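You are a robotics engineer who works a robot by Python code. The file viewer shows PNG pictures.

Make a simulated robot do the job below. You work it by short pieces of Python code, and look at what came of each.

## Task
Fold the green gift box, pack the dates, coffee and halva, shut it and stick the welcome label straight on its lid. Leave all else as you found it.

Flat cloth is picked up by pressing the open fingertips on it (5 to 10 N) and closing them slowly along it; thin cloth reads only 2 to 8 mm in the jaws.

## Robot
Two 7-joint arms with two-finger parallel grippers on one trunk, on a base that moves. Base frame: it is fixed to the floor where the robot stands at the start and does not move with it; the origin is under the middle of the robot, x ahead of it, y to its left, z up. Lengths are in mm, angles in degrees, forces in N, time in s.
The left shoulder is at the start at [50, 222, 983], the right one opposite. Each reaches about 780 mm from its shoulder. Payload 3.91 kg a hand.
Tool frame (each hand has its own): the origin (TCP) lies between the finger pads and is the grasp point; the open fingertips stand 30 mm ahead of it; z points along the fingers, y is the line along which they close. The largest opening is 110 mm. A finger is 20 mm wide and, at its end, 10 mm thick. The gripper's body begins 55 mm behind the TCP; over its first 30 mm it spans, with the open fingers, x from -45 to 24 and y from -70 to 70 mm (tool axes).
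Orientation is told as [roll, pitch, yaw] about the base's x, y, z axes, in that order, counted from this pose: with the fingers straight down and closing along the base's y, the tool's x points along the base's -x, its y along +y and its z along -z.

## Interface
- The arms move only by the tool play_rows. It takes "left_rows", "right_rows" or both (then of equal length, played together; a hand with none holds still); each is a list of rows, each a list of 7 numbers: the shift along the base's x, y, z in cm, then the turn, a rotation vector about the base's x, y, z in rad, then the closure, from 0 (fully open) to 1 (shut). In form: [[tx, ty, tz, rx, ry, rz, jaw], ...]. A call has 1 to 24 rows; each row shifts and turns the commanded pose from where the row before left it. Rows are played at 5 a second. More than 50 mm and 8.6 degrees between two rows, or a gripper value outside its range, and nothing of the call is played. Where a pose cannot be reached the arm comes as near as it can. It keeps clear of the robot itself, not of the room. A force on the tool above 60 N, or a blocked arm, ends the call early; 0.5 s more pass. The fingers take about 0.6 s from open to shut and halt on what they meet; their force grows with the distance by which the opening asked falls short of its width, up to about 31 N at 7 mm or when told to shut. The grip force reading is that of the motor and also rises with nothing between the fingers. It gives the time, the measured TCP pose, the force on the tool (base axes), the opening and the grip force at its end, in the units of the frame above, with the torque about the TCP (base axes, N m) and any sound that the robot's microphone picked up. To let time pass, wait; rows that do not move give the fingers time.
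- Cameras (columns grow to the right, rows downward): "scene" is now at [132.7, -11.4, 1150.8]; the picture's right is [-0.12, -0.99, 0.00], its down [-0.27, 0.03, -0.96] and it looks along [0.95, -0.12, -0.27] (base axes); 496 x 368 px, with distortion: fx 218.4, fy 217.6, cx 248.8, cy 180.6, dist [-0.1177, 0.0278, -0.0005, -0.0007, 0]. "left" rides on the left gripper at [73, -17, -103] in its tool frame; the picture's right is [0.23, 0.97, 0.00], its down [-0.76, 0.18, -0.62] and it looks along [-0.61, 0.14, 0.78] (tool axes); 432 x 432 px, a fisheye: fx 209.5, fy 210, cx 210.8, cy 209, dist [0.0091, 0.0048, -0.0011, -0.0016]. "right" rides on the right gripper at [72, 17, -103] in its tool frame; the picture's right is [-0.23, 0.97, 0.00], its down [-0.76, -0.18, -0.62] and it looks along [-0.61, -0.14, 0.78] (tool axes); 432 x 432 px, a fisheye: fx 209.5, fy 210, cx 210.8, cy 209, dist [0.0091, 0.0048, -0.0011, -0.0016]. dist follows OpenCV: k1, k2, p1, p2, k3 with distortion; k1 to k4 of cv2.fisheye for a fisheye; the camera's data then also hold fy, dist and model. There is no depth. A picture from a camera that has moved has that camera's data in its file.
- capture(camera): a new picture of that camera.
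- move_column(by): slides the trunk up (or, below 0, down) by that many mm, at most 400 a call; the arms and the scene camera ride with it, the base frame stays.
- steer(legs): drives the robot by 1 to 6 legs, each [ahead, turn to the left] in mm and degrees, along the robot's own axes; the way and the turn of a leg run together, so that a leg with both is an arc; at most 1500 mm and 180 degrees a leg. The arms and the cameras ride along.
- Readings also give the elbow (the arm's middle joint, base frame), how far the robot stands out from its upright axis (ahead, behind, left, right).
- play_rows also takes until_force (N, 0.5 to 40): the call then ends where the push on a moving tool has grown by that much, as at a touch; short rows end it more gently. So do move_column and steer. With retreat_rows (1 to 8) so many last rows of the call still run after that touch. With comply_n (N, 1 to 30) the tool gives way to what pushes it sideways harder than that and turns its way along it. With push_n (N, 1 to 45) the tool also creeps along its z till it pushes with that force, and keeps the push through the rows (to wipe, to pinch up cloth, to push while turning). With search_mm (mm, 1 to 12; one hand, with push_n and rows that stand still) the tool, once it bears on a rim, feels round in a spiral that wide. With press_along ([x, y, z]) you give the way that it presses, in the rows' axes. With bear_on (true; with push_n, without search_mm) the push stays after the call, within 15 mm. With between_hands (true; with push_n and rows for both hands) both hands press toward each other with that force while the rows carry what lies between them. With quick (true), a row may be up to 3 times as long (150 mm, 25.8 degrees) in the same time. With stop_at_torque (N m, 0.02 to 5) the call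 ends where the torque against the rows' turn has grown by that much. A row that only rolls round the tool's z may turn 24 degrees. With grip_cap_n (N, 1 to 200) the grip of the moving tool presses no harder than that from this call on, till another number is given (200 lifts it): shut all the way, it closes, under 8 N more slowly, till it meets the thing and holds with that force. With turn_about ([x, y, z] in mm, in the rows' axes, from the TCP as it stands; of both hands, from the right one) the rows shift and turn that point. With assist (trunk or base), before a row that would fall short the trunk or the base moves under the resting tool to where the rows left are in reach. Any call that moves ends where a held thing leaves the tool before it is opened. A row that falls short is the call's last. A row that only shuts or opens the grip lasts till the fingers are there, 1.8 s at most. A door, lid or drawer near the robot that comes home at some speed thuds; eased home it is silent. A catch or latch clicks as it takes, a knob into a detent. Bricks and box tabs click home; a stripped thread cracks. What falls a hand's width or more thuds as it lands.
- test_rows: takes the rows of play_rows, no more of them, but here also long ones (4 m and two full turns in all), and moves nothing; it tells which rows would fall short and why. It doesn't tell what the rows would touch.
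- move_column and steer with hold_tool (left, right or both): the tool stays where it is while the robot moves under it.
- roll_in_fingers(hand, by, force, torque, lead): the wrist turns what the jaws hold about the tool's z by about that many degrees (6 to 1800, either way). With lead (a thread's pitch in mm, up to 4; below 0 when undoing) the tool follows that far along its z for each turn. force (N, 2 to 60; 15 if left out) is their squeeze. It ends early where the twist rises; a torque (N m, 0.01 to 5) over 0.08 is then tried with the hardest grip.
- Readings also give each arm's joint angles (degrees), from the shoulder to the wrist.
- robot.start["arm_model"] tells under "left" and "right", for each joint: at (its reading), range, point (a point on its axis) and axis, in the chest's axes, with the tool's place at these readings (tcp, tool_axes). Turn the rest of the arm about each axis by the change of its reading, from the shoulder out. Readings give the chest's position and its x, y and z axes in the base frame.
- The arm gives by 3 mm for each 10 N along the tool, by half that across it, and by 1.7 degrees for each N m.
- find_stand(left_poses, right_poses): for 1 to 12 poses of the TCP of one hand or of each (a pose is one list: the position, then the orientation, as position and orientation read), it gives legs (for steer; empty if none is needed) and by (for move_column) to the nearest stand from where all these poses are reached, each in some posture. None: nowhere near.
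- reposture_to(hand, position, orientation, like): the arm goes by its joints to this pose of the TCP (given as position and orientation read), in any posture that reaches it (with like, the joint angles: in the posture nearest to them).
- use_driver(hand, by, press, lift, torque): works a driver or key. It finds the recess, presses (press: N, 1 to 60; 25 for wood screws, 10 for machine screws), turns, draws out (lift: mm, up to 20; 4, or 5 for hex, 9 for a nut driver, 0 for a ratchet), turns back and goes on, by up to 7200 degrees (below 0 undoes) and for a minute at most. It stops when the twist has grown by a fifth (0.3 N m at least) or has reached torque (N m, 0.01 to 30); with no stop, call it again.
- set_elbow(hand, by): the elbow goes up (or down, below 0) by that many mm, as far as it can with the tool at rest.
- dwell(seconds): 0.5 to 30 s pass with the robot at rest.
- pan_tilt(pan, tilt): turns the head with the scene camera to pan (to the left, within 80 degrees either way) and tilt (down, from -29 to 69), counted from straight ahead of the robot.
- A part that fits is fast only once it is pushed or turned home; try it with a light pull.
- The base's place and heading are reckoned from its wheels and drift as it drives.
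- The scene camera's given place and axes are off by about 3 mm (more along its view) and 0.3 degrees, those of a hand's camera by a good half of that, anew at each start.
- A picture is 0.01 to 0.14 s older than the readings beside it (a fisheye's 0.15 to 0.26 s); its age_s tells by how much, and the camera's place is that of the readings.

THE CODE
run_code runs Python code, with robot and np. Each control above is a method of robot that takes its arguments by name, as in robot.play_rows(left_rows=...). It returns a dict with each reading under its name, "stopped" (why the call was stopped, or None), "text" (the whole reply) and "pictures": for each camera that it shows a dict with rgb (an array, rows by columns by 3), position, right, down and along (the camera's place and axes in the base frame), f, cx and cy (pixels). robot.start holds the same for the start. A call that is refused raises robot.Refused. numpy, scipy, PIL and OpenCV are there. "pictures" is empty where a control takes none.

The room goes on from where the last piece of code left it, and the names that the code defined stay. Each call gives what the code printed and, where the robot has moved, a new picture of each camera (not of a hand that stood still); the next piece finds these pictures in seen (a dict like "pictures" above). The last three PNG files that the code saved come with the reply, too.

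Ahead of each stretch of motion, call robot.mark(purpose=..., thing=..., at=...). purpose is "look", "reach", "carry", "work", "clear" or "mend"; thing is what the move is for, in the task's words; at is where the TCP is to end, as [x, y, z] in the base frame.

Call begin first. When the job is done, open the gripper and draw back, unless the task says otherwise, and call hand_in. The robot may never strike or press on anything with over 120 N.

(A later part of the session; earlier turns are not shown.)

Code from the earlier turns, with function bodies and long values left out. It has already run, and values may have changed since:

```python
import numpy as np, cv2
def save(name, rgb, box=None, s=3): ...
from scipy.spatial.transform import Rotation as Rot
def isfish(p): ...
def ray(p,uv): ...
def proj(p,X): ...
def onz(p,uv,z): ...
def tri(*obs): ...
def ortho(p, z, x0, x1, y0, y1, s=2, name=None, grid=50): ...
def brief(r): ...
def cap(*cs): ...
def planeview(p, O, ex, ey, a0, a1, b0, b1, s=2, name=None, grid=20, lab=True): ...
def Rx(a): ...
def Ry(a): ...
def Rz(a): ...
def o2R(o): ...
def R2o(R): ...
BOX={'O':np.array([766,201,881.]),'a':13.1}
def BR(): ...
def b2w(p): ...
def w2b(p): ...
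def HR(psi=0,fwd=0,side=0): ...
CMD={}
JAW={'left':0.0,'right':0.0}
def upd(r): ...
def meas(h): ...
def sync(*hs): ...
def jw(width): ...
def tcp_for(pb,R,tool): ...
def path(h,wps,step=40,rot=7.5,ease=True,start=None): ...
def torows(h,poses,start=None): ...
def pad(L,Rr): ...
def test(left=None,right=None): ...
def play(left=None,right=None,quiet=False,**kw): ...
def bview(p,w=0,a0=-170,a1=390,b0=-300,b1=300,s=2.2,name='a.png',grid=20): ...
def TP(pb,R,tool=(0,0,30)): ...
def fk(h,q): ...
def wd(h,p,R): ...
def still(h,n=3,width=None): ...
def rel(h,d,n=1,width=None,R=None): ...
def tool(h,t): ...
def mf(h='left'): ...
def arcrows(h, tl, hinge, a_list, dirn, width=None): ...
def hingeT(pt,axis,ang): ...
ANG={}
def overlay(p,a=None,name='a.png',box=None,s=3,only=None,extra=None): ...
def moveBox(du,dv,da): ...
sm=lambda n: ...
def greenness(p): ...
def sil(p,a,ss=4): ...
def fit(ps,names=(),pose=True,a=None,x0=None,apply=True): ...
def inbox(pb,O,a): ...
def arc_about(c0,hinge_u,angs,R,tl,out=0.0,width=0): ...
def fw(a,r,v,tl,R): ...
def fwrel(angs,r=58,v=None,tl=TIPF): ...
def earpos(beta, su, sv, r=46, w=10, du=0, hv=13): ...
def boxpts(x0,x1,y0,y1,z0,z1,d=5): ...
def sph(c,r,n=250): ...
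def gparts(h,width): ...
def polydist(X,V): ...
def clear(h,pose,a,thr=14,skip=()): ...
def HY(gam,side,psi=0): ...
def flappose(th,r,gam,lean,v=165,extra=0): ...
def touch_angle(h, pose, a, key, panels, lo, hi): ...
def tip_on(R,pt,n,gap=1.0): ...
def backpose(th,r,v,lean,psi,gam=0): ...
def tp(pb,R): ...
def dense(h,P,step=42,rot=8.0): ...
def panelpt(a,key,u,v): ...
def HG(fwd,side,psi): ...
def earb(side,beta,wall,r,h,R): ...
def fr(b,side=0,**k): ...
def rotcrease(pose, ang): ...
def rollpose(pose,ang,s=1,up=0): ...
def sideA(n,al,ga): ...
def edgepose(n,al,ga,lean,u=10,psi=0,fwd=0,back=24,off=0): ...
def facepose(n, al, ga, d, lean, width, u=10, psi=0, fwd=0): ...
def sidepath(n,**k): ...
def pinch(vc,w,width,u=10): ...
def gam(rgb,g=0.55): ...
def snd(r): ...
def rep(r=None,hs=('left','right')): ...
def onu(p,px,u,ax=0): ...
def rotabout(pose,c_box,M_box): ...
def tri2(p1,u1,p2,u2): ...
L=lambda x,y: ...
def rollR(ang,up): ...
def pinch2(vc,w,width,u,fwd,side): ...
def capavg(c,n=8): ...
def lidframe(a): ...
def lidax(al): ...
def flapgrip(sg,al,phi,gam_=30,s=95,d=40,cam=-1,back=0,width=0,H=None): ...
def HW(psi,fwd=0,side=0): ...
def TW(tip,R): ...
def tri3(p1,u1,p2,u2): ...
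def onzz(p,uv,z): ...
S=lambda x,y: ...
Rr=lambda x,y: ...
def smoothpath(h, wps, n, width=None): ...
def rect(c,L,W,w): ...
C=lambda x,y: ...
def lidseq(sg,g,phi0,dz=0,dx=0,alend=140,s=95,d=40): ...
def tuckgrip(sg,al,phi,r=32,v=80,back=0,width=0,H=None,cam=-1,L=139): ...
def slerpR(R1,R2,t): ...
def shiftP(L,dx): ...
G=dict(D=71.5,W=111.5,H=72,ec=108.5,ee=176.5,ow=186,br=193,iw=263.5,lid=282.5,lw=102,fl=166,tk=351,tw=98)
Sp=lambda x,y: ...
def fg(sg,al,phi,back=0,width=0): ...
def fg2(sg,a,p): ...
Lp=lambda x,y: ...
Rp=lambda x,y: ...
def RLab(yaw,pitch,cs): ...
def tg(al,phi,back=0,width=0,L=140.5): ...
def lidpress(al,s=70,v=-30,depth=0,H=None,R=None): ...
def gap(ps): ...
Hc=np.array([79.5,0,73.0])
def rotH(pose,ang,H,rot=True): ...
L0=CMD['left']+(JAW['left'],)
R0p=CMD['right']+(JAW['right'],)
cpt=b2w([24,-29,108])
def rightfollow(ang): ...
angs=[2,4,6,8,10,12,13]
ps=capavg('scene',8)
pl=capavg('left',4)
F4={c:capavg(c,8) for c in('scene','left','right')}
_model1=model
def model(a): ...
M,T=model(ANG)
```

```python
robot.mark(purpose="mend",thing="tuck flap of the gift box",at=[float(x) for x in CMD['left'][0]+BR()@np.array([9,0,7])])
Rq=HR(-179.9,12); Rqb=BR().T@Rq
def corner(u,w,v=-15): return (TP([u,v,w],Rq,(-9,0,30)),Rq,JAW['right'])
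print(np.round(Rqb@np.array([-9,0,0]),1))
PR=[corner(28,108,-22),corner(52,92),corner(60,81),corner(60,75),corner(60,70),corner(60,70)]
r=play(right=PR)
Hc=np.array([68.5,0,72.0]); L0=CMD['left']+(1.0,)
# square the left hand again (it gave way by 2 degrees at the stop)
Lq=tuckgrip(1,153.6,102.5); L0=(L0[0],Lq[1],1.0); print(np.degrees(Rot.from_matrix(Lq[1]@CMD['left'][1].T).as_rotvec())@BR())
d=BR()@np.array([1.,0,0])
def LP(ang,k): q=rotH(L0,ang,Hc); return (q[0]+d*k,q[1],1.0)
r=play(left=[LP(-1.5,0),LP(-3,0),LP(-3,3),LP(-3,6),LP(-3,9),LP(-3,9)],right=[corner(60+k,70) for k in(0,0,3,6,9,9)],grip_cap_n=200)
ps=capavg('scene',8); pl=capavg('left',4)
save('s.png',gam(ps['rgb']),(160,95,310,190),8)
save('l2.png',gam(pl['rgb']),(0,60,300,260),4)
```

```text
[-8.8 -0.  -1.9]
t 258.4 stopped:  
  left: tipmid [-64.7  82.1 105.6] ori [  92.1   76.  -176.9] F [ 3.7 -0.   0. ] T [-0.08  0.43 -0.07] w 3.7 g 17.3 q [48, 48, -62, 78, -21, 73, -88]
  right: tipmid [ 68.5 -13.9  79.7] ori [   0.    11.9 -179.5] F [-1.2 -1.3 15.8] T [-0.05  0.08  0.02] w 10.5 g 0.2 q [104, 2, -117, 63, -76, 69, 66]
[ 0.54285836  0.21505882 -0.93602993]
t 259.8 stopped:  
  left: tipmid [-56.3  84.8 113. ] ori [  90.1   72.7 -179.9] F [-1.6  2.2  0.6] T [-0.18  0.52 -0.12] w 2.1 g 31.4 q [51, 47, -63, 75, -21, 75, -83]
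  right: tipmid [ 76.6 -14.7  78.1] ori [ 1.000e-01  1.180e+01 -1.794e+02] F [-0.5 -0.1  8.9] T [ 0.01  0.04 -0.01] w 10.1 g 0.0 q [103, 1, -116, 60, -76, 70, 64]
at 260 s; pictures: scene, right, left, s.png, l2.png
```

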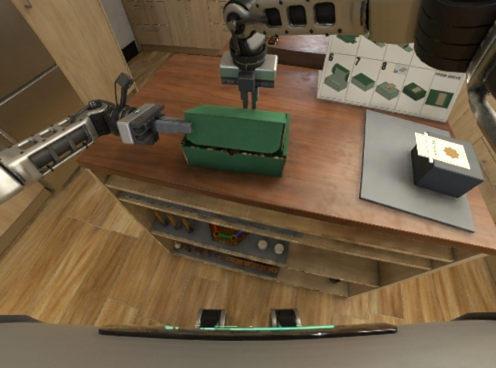

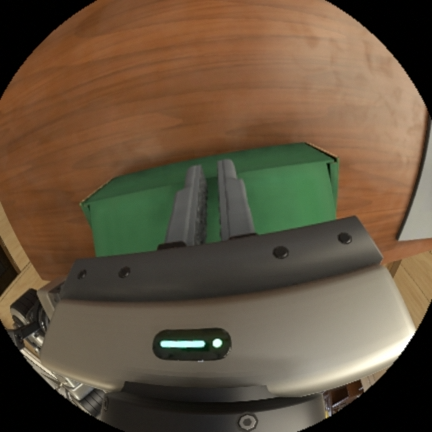

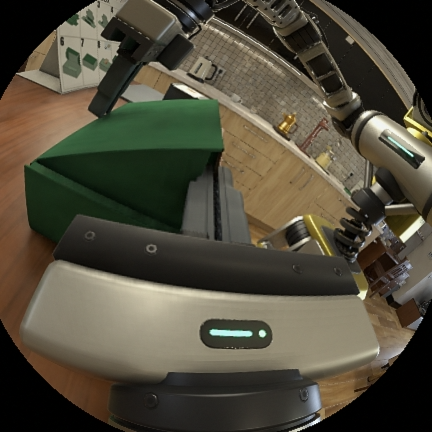

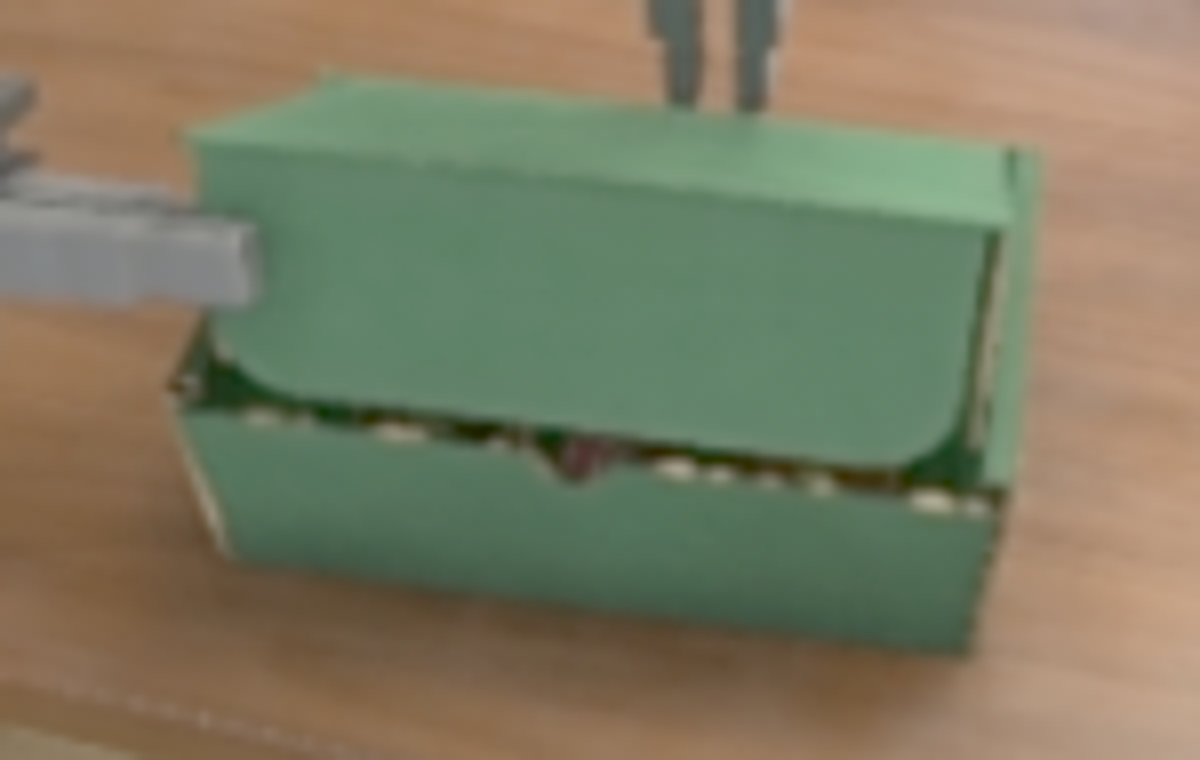

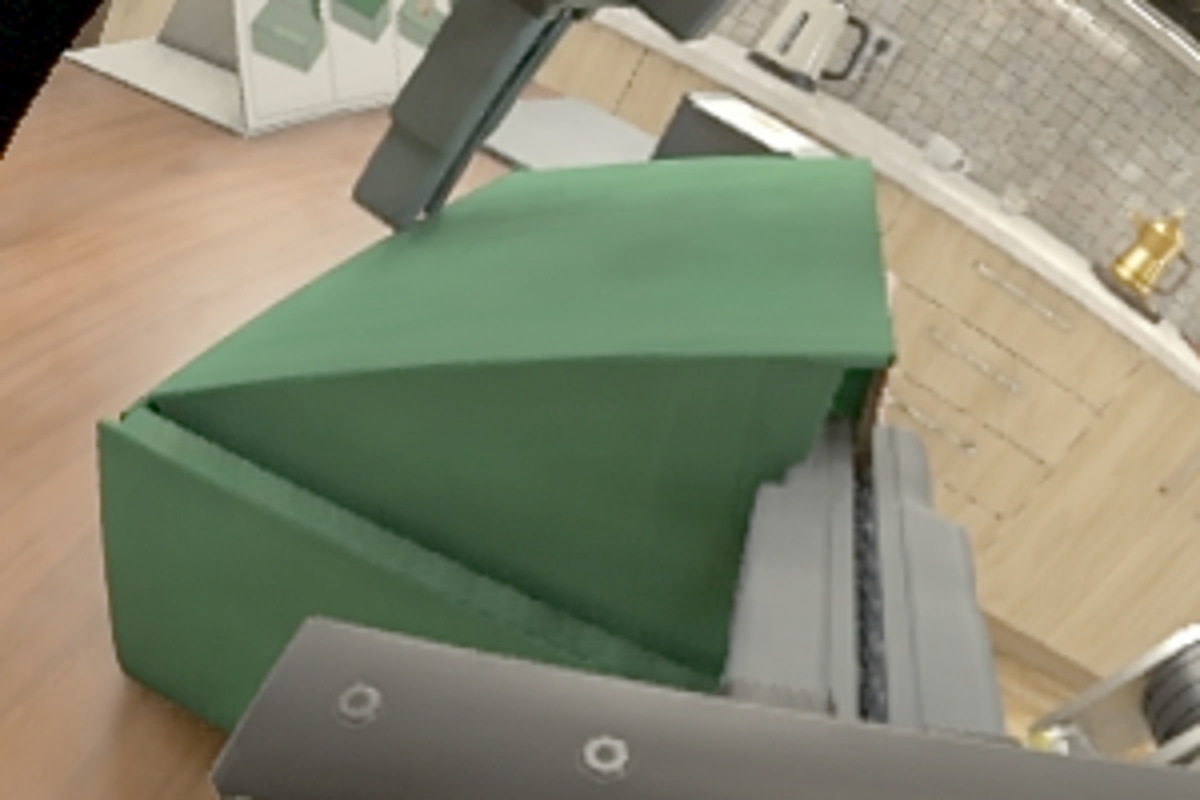

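```python
Hc=np.array([73.5,0,72.0]); Cc=np.array([-47.4,0,141.7]); AL=150.0
def lidpt(al,s,depth): es,n=lidax(al); return Hc+s*es-n*(1.15-depth)
def cornerP(al,s,depth,v=-15): q=lidpt(al,s,depth); return corner(q[0],q[2],v)
PR=[cornerP(AL,15,-6),cornerP(AL,50,-9),cornerP(AL,80,-5),cornerP(AL,85,0),cornerP(AL,85,2)]
r=play(right=PR+[PR[-1]])
pL,RL=CMD['left']; RLb=BR().T@RL; print(np.round(RLb,2))
nout=-lidax(AL+102.7)[1]; print(nout)
ysign=np.sign(RLb[:,1]@nout)   # tool y toward the outside
def barpose(al,phi,rc=42,v=62,off=0,width=8):
    et,nt=lidax(al+phi); C_=Hc+139.2*lidax(al)[0]; pt=C_+rc*et-nt*(1.15+off)+np.array([0,v,0])
    return (TP(pt,RL,(-10,-ysign*(10+width/2),30)),RL,jw(width))
V=BR()[:,1]; no=BR()@nout
P1=[(pL+no*3,RL,jw(8)),(pL+no*3,RL,jw(8)),(pL+no*6+V*12,RL,jw(8)),(pL+no*8+V*26,RL,jw(8)),barpose(AL,62,v=112,off=4),barpose(AL,42,v=110,off=4)]
for q in P1+[barpose(AL,42,off=4),barpose(AL,106)]: print(np.round(w2b(q[0]+30*q[1][:,2]),1))
r=play(left=P1+[P1[-1]])
ps=capavg('scene',4); pl=capavg('left',4)
save('s.png',gam(ps['rgb']),(140,85,310,190),7)
save('l2.png',gam(pl['rgb']),(0,60,300,260),4)
```

```text
t 261.3 stopped:  
  left: tipmid [-58.4  82.8 112. ] ori [ 89.3  73.2 178.4] F [-5.3  0.3 -0.2] T [-0.1   0.23 -0.45] w 2.1 g 31.6 q [51, 47, -64, 75, -22, 76, -83]
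  right: tipmid [ 10.7 -14.9 117.5] ori [ 1.000e-01  1.210e+01 -1.797e+02] F [ 6.  -0.4  5. ] T [ 0.01 -0.17 -0.07] w 10.0 g 0.0 q [112, 6, -115, 80, -76, 71, 78]
[[ 0.29 -0.96 -0.  ]
 [-0.    0.   -1.  ]
 [ 0.96  0.29 -0.  ]]
[-0.9547608  -0.          0.29737487]
[-57.6  83.2 113.6]
[-57.6  83.2 113.6]
[-60.4  95.2 114.5]
[-62.3 109.2 115.1]
[-95.9 112.  137.3]
[-99.7 110.  151.5]
[-99.7  62.  151.5]
[-68.8  62.  114.8]
t 263.6 stopped:  
  left: tipmid [-98.6 111.2 152.5] ori [ 89.4  73.2 179.8] F [ 0.  -0.7 -0.1] T [-0.01  0.19  0.06] w 10.9 g 9.7 q [48, 59, -60, 88, -18, 73, -80]
  right: tipmid [  8.7 -14.1 114.6] ori [   0.2   11.5 -179.6] F [0.8 0.2 1.6] T [0.   0.04 0.  ] w 10.5 g 0.0 q [112, 6, -115, 80, -75, 71, 78]
at 264 s; pictures: scene, right, left, s.png, l2.png
```

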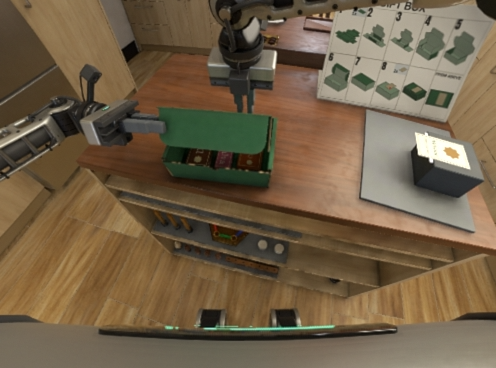

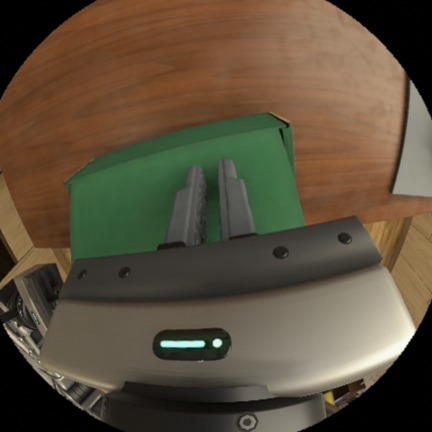

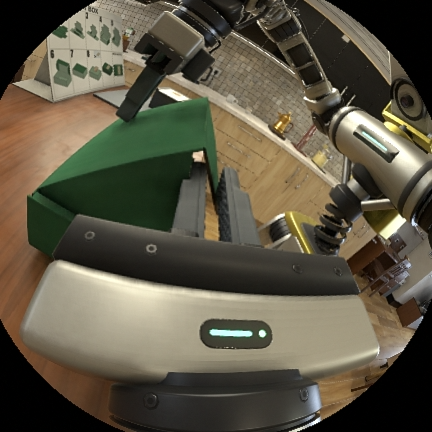

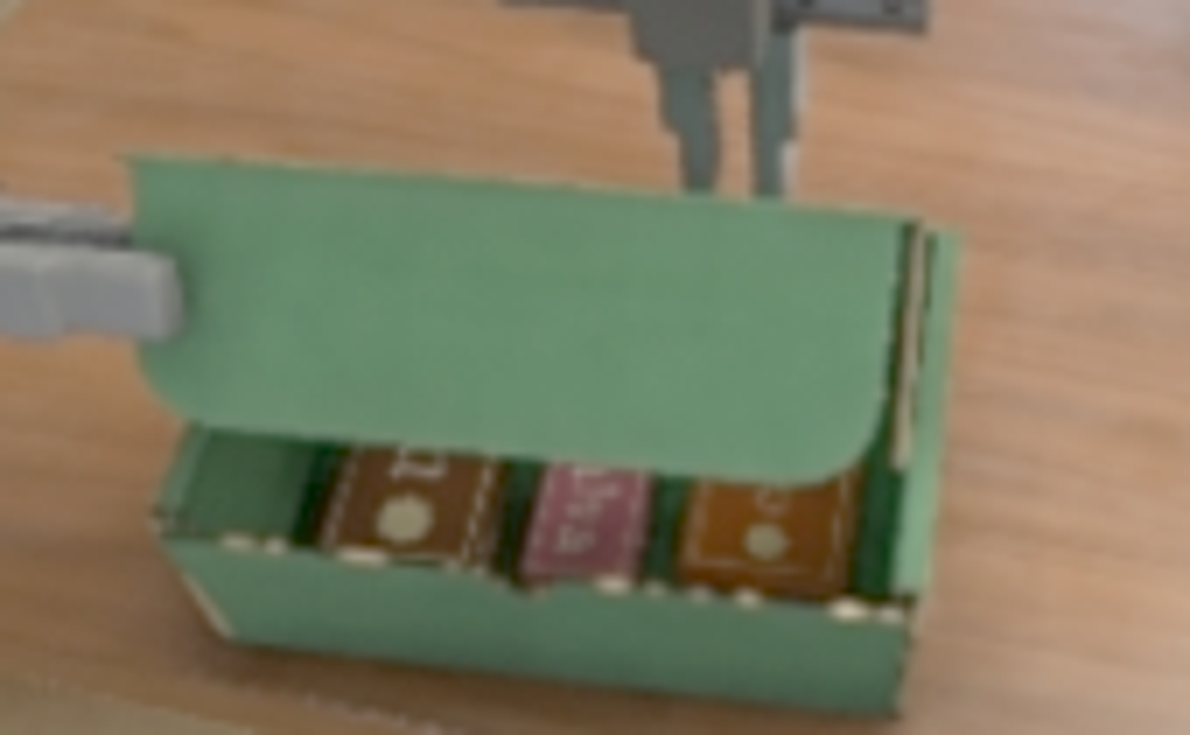

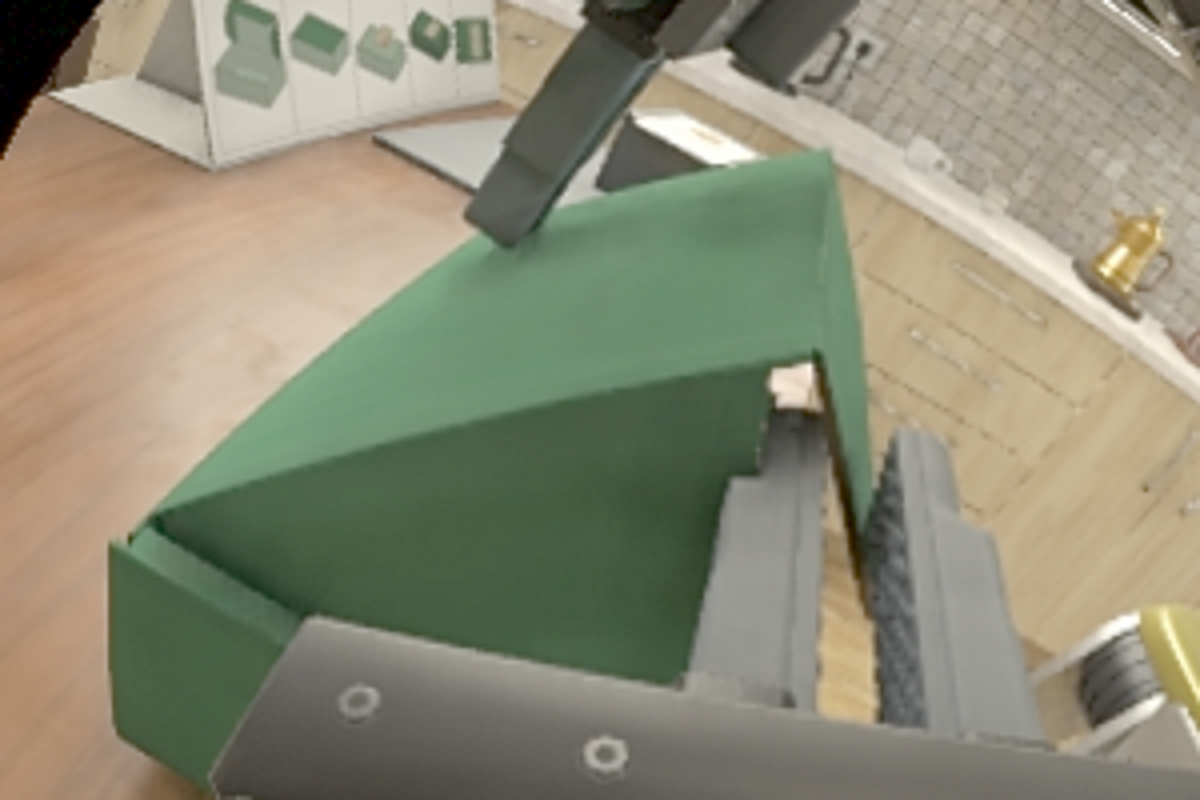

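```python
F5={c:capavg(c,8) for c in('scene','left','right')}
BOXa={'O':BOX['O'].copy(),'a':BOX['a']}
moveBox(-50,27,0)
b=fit([F5['scene'],F5['left'],F5['right']],['lid','back','front','pitch','tuck'],pose=True,a={**ANG,'lid':45,'tuck':88,'back':90,'front':85,'pitch':3})
b=fit([F5['scene'],F5['left'],F5['right']],['lid','back','pitch','tuck'],pose=True)
overlay(dict(F5['scene'],rgb=gam(F5['scene']['rgb'])),None,'s.png',(120,85,310,220),6)
overlay(dict(F5['left'],rgb=gam(F5['left']['rgb'])),None,'l.png',(0,60,300,260),4)
overlay(dict(F5['right'],rgb=gam(F5['right']['rgb'])),None,'r.png',(50,70,350,270),4)
M,T=model(ANG); print({k:np.round(M[k],1).tolist() for k in('lid','tuck')}); print(np.round(b2w(M['base']),1)); rep()
```

```text
fit [13.26  0.81 -0.8 ] {'lid': np.float64(57.2), 'back': np.float64(81.3), 'front': np.float64(88.3), 'pitch': np.float64(0.6), 'tuck': np.float64(79.7)} BOX [668.3 227.1 883. ] 3.93
fit [0.17 0.07 0.24] {'lid': np.float64(57.1), 'back': np.float64(81.4), 'pitch': np.float64(0.7), 'tuck': np.float64(79.9)} BOX [668.4 227.1 883. ] 4.17
{'lid': [[80.7, -102.0, 71.3], [80.7, 102.0, 71.3], [-25.7, 102.0, 163.0], [-25.7, -102.0, 163.0]], 'tuck': [[-24.4, -98.0, 163.0], [-24.4, 98.0, 163.0], [-69.0, 96.0, 126.7], [-78.3, 84.0, 119.2], [-78.3, -84.0, 119.2], [-69.0, -96.0, 126.7]]}
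[[605.2 110.7 883. ]
 [589.  333.1 883. ]
 [731.6 343.5 884.7]
 [747.8 121.1 884.7]]
  left: tipmid [-62.8  82.7 152.5] ori [  89.4   73.2 -179.7] F [ 0.  -0.7 -0.1] T [-0.02  0.19  0.06] w 10.9 g 9.7 q [48, 59, -60, 88, -18, 73, -80]
  right: tipmid [ 45.6 -41.5 114.6] ori [   0.2   11.5 -179.1] F [0.8 0.2 1.6] T [0.   0.04 0.  ] w 10.5 g 0.0 q [112, 6, -115, 80, -75, 71, 78]
at 264 s; pictures: s.png, l.png, r.png
```

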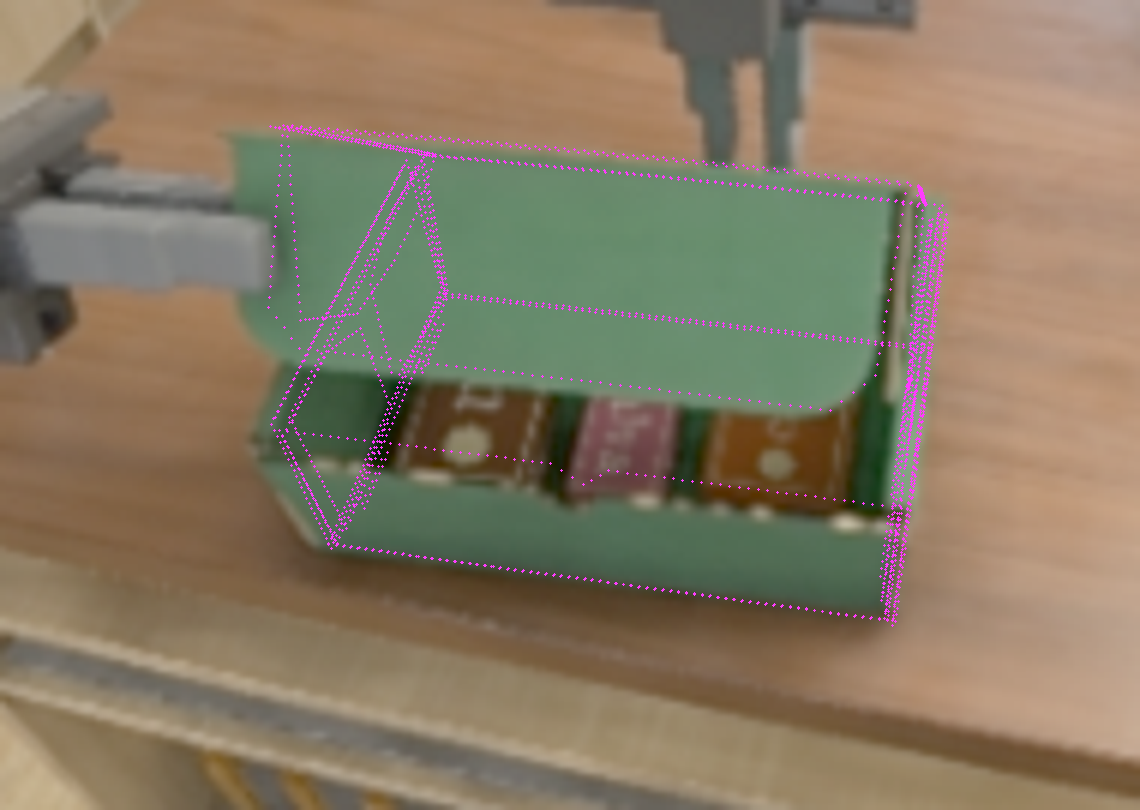

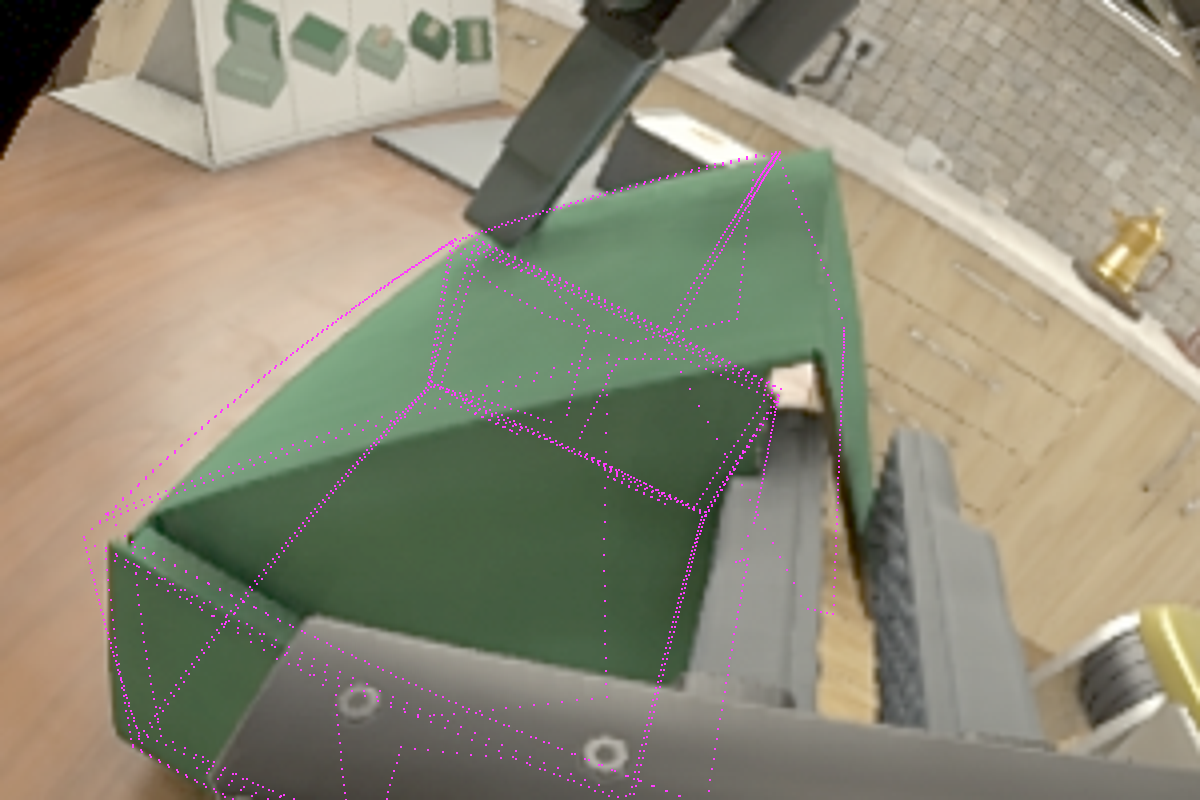

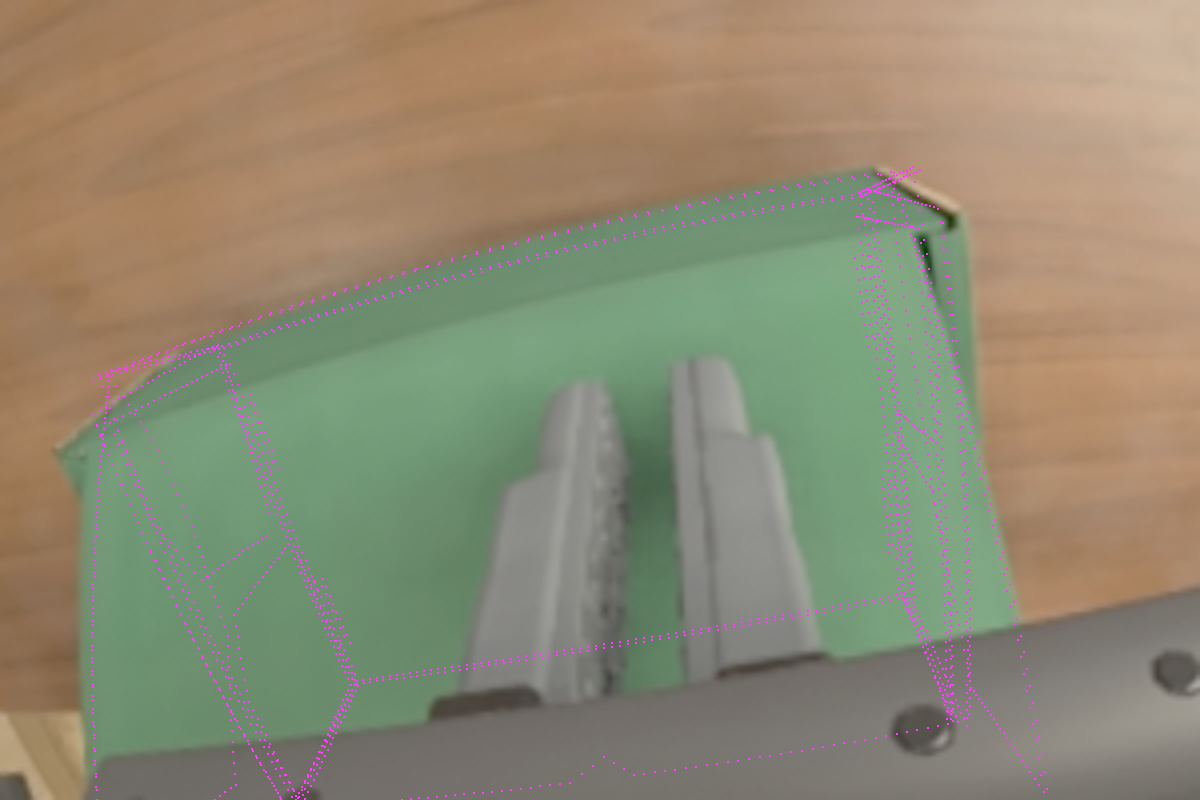

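```python
from scipy.optimize import least_squares
def boxpts(x):
    W_,Ht=x[6],x[7]; hu=x[8]; al=x[9]; L_=x[10]
    es,n=lidax(al); Hh=np.array([hu,0,x[11]]); C_=Hh+L_*es-n*1.1
    return {'LBT':[72.5,W_+.7,Ht],'LBB':[72.5,W_,-2],'RBT':[72.5,-W_-.7,Ht],'RBB':[72.5,-W_,-2],'LFT':[-72.5,W_+.7,Ht],'LFB':[-72.5,W_,-2],'RFT':[-72.5,-W_-.7,Ht],'RFB':[-72.5,-W_,-2],
      'CL':C_+[0,103.5,0],'CR':C_-[0,103.5,0],'HL':Hh+[0,103.5,0],'HR':Hh-[0,103.5,0]}
def boxR(x): return Rz(x[3])@Ry(-x[4])@Rx(x[5])
def pnp(obs,x0,prior):
    def res(x):
        P=boxpts(x); R=boxR(x); out=[]
        for p,k,uv in obs: out+=list(proj(p,(x[:3]+R@np.array(P[k],float))[None])[0]-np.array(uv))
        return np.r_[out,(x-x0)/prior]
    s=least_squares(res,x0); return s.x,s.fun[:2*len(obs)].reshape(-1,2)
def cr(ox,oy,s): return lambda x,y:(ox+(x+.5)/s-.5,oy+(y+.5)/s-.5)
Lc,Rc_,Sc=cr(0,60,4),cr(50,70,4),cr(120,85,6)
obs=[(F5['left'],k,Lc(*v)) for k,v in{'CL':(815,352),'CR':(828,152),'HL':(157,515),'LBT':(109,540),'LBB':(115,735)}.items()]
obs+=[(F5['right'],k,Rc_(*v)) for k,v in{'LBT':(55,450),'RBT':(962,212),'RBB':(878,167),'HR':(920,230)}.items()]
obs+=[(F5['scene'],k,Sc(*v)) for k,v in{'CL':(222,132),'CR':(912,190),'LFT':(250,440),'LFB':(315,545),'RFB':(890,620),'RFT':(915,508)}.items()]
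x0=np.array([665,228,890,4,6,0,113,73,70,140,141,72.]); x,e=pnp(obs,x0,np.array([50,50,50,20,20,20,5,2,5,20,5,2.]))
print(np.round(x,1)); print([(o[1],np.round(r_,1).tolist()) for o,r_ in zip(obs,e)])
for k,v in boxpts(x).items(): print(k,np.round(x[:3]+boxR(x)@np.array(v,float),1))
```

```text
[6.715e+02 2.284e+02 8.899e+02 5.400e+00 5.700e+00 2.000e-01 1.142e+02
 7.230e+01 6.890e+01 1.355e+02 1.388e+02 7.210e+01]
[('CL', [0.2, 0.1]), ('CR', [0.2, -1.1]), ('HL', [-2.3, -0.2]), ('LBT', [-1.4, -0.5]), ('LBB', [-0.4, 0.3]), ('LBT', [1.5, 0.9]), ('RBT', [0.0, 0.6]), ('RBB', [-0.9, 1.1]), ('HR', [-1.8, 2.1]), ('CL', [1.6, 0.7]), ('CR', [2.2, 0.4]), ('LFT', [1.3, -0.6]), ('LFB', [1.6, 0.1]), ('RFB', [2.4, -0.9]), ('RFT', [1.4, 0.3])]
LBT [725.4 348.7 969.5]
LBB [732.7 349.  895.5]
RBT [747.2 120.  968.7]
RBB [754.4 121.6 894.7]
LFT [581.7 335.1 955.2]
LFB [589.1 335.3 881.2]
RFT [603.5 106.3 954.4]
RFB [610.7 108.  880.4]
CL [ 615.9  326.5 1056.6]
CR [ 635.5  120.5 1055.9]
HL [722.9 337.  968.8]
HR [742.5 131.  968.1]
at 264 s; pictures: none, as the robot has not moved
```

```python
BOX['O']=np.array([672.1,228.4,883.]); BOX['a']=5.4
print(tool('left',(0,0,30)))
sh=np.array([30.,-14,0]); pL,RL=CMD['left']; pR,RR=CMD['right']
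BOX['O']=BOX['O']+sh
HINGE=np.array([69.0,0,72.0])
end=tuckgrip(1,135.5,52,r=30,v=tool('left',(0,0,30))[1]*0+82.7,L=139)
robot.mark(purpose="mend",thing="tuck flap of the gift box",at=[float(x) for x in end[0]])
jl=JAW['left']
PL=[(pL,RL,jl)]+[(pL+sh*s,RL,jl) for s in(0.25,0.65,1)]
for s in np.linspace(0,1,9)[1:]: PL.append((pL+sh+(end[0]-pL-sh)*s,slerpR(RL,end[1],s),jl))
PL+=[(end[0],end[1],jw(20))]
wR=corner(28,140,-15)
PR=[(pR+np.array([4,0,16]),RR,JAW['right']),(pR+np.array([16,0,26]),RR,JAW['right']),wR]
r=play(left=PL+[PL[-1]],right=PR)
F6={c:capavg(c,4) for c in('scene','left')}
ANG.update(pitch=0,back=91.5,lid=44,tuck=52,front=85)
overlay(dict(F6['scene'],rgb=gam(F6['scene']['rgb'])),None,'s.png',(120,65,310,200),6)
overlay(dict(F6['left'],rgb=gam(F6['left']['rgb'])),None,'l.png',(0,0,300,260),4)
```

```text
[-64.81509747  83.08609457 152.50919964]
t 266.3 stopped: stopped in row 12 (left hand): the held thing left the tool; the commanded pose is now the measured one 
  left: tipmid [-62.5  83.  162.1] ori [ 89.7  26.3 179.8] F [0.2 1.1 0.6] T [ 0.01 -0.   -0.03] w 8.0 g 0.6 q [59, 54, -70, 83, -14, 71, -34]
  right: tipmid [ 34.7 -14.9 141.8] ori [  0.2  11.5 179.7] F [0.  0.1 0.2] T [-0.02 -0.04  0.  ] w 10.5 g 0.0 q [112, 2, -112, 70, -73, 75, 71]
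at 266 s; pictures: scene, right, left, s.png, l.png
```

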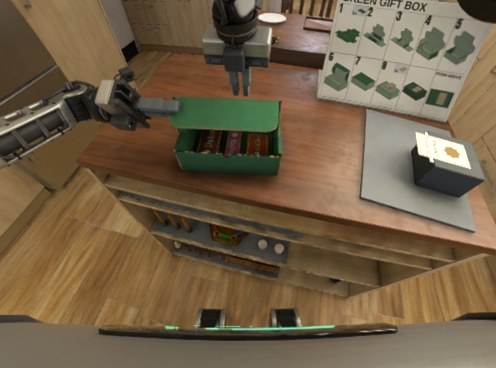

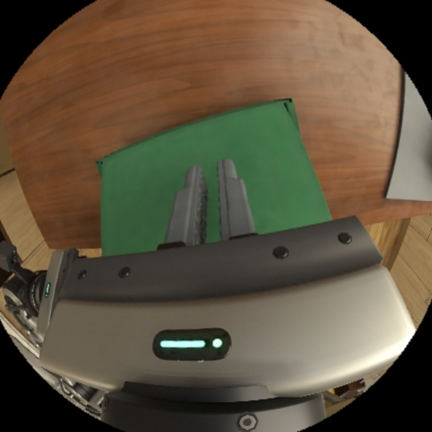

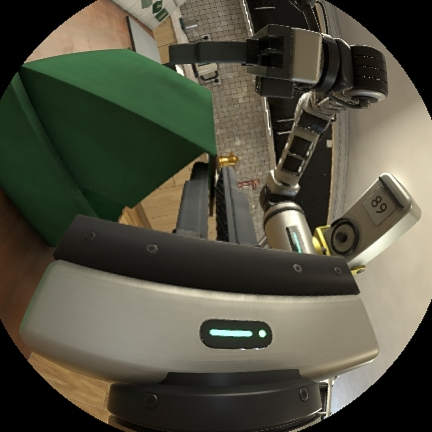

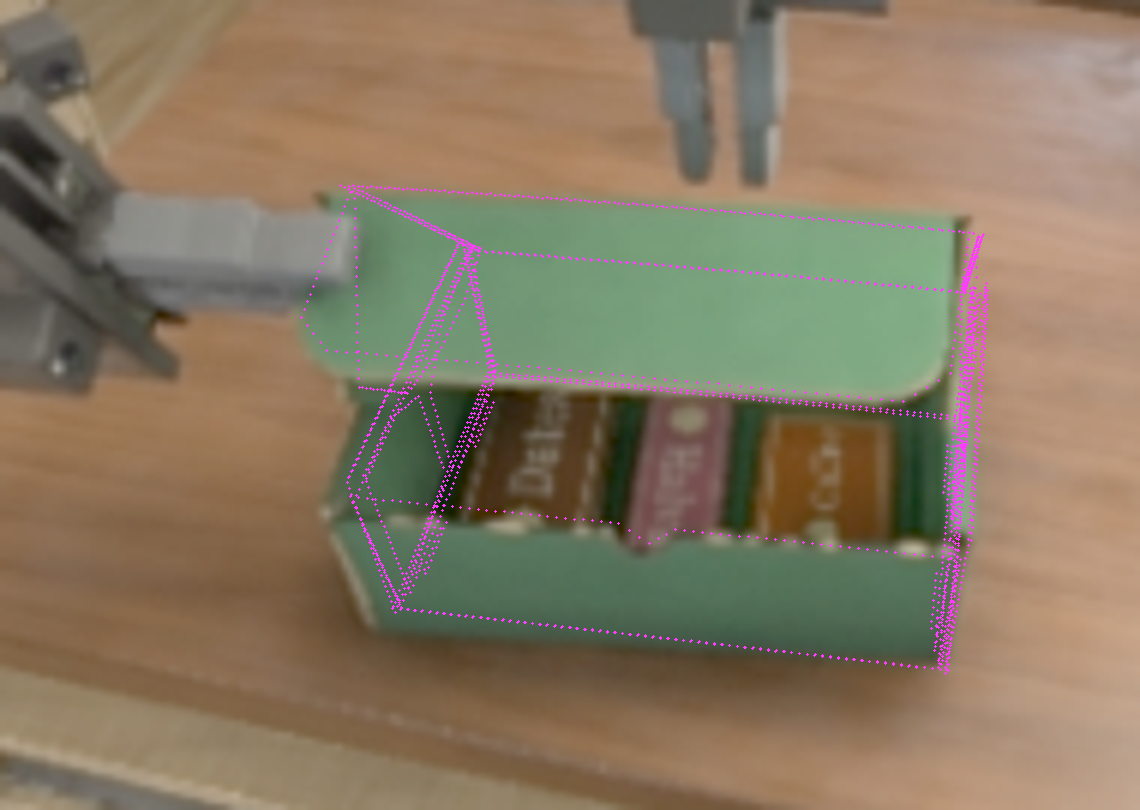

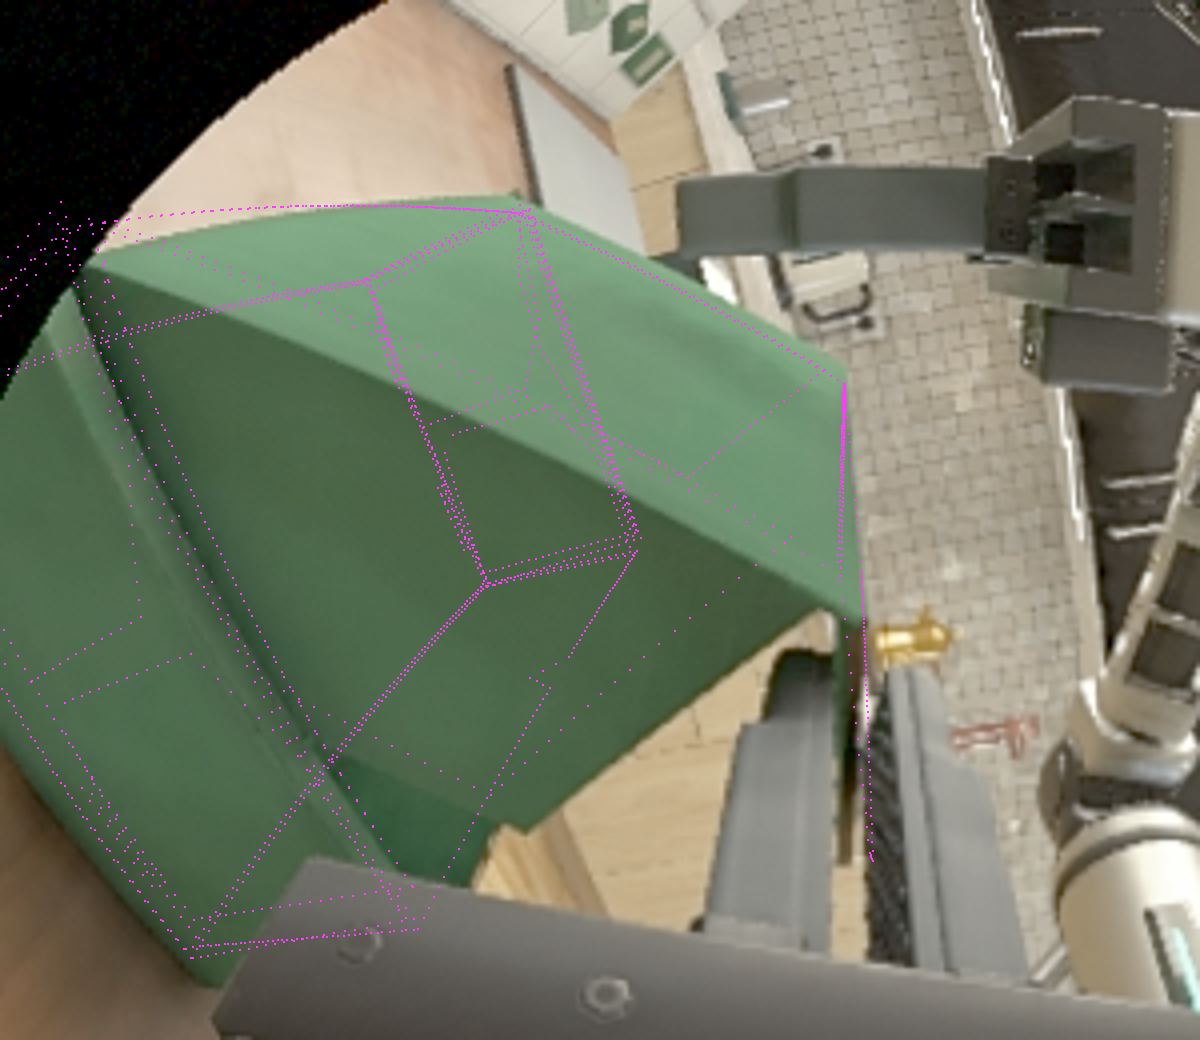

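```python
F6={c:capavg(c,8) for c in('scene','left','right')}
save('r.png',gam(F6['right']['rgb']),(60,70,360,270),4)
save('s.png',gam(F6['scene']['rgb']),(150,80,300,190),8)
print(JAW, CMD['left'][0]-meas('left')[0], CMD['right'][0]-meas('right')[0])
```

```text
{'left': 0.8181818181818181, 'right': 0.9090909090909091} [0. 0. 0.] [0. 0. 0.]
at 266 s; pictures: r.png, s.png
```

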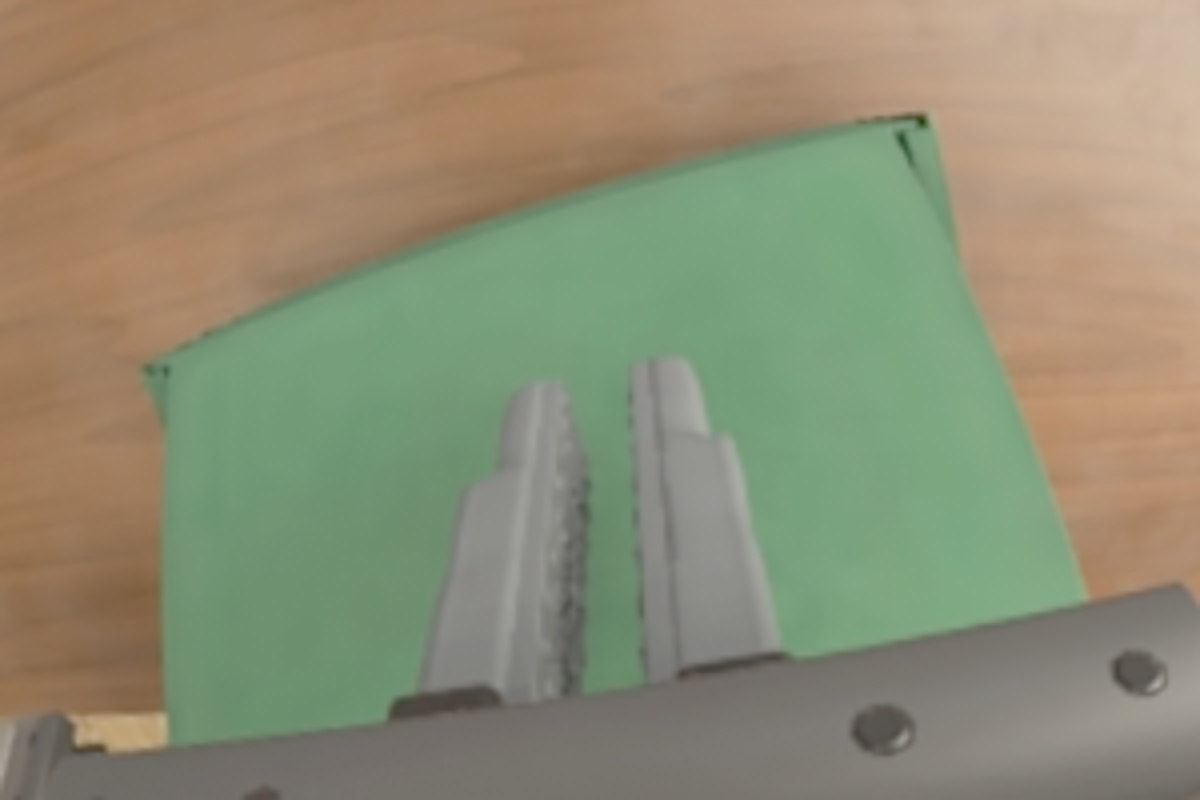

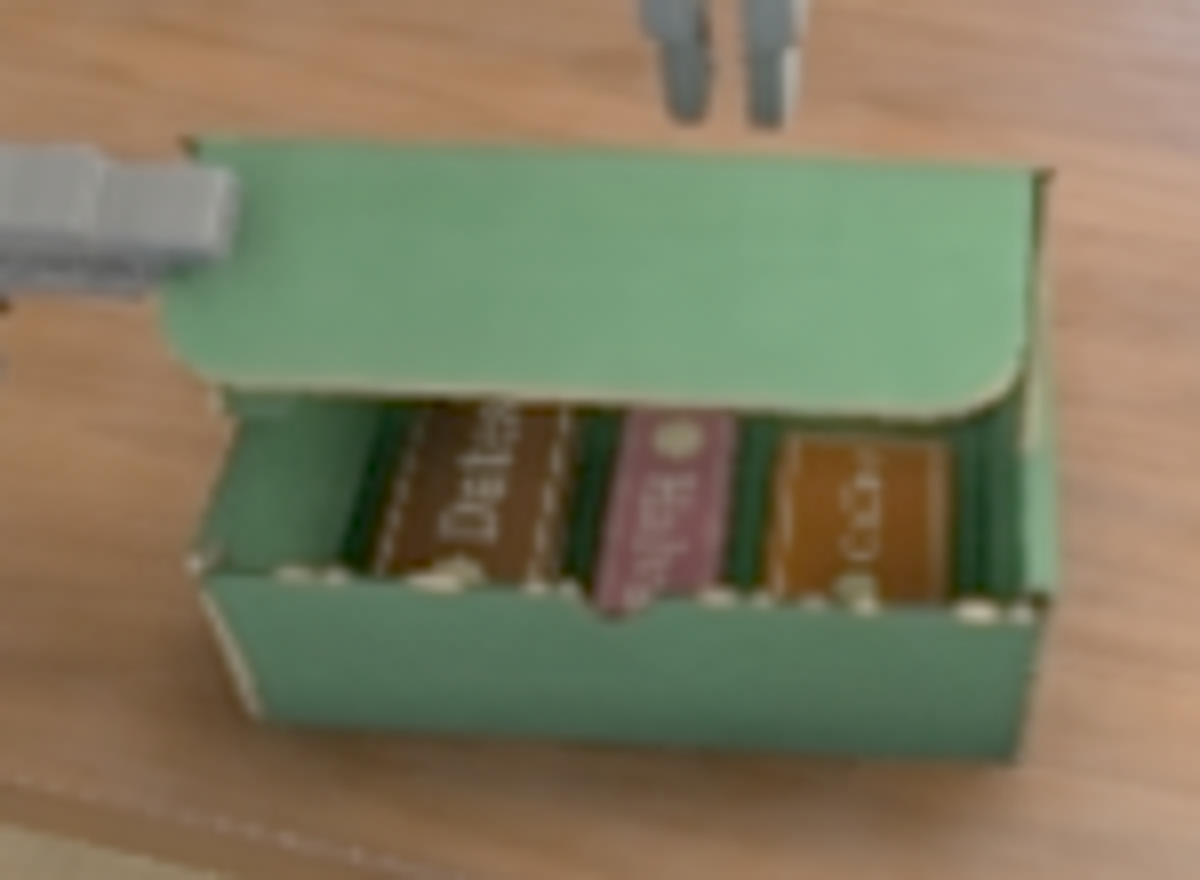

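```python
Lc,Rc_,Sc=cr(0,0,4),cr(60,70,4),cr(150,80,8)
obs=[(F6['left'],k,Lc(*v)) for k,v in{'CL':(864,620),'CR':(846,372),'RBT':(515,192),'LFT':(213,988)}.items()]
obs+=[(F6['right'],k,Rc_(*v)) for k,v in{'LBT':(141,367),'RBT':(932,113),'HR':(896,128),'HL':(170,370)}.items()]
obs+=[(F6['scene'],k,Sc(*v)) for k,v in{'CL':(180,140),'CR':(1055,170),'LFT':(190,562),'LFB':(255,715),'RFB':(1018,760),'RFT':(1056,595)}.items()]
x0=np.array([700,218,883,9,0,0,114,72.5,69,135,139,72.]); x,e=pnp(obs,x0,np.array([50,50,1,20,1,1,2,2,3,20,3,2.]))
print(np.round(x,1)); print([(o[1],np.round(r_,1).tolist()) for o,r_ in zip(obs,e)])
BOX['O']=np.array([x[0],x[1],883.]); BOX['a']=x[3]
Hc=np.array([x[8],0,x[11]]); AL=x[9]; LL=x[10]
G.update(lid=71.5+72+LL,tk=71.5+72+LL+69)
ANG.update(back=np.degrees(np.arccos((x[8]-71.5)/72)),pitch=0); ANG['lid']=AL-ANG['back']; ANG['tuck']=62
rep()
overlay(dict(F6['scene'],rgb=gam(F6['scene']['rgb'])),None,'s.png',(150,80,300,190),7)
overlay(dict(F6['left'],rgb=gam(F6['left']['rgb'])),None,'l.png',(0,0,300,260),4)
```

```text
[716.7 224.5 878.5   7.4   8.8  -1.2 121.3  58.1  66.1 127.8 139.3  71.1]
[('CL', [-2.0, 0.6]), ('CR', [2.9, 0.2]), ('RBT', [-3.0, -1.4]), ('LFT', [9.4, 0.9]), ('LBT', [-4.4, -6.9]), ('RBT', [1.8, -2.6]), ('HR', [-1.1, 3.9]), ('HL', [-3.3, -3.7]), ('CL', [-2.5, -1.9]), ('CR', [-2.8, -1.7]), ('LFT', [0.8, 3.7]), ('LFB', [0.9, -2.4]), ('RFB', [2.1, -0.9]), ('RFT', [-0.0, 6.8])]
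  left: tipmid [-75.3  77.  162.1] ori [ 89.7  26.3 177.8] F [0.2 1.1 0.6] T [ 0.01 -0.   -0.03] w 8.0 g 0.6 q [59, 54, -70, 83, -14, 71, -34]
  right: tipmid [ 18.3 -24.3 141.8] ori [  0.2  11.5 177.7] F [0.  0.1 0.2] T [-0.03 -0.04  0.  ] w 10.5 g 0.0 q [112, 2, -112, 70, -73, 75, 71]
at 266 s; pictures: s.png, l.png
```

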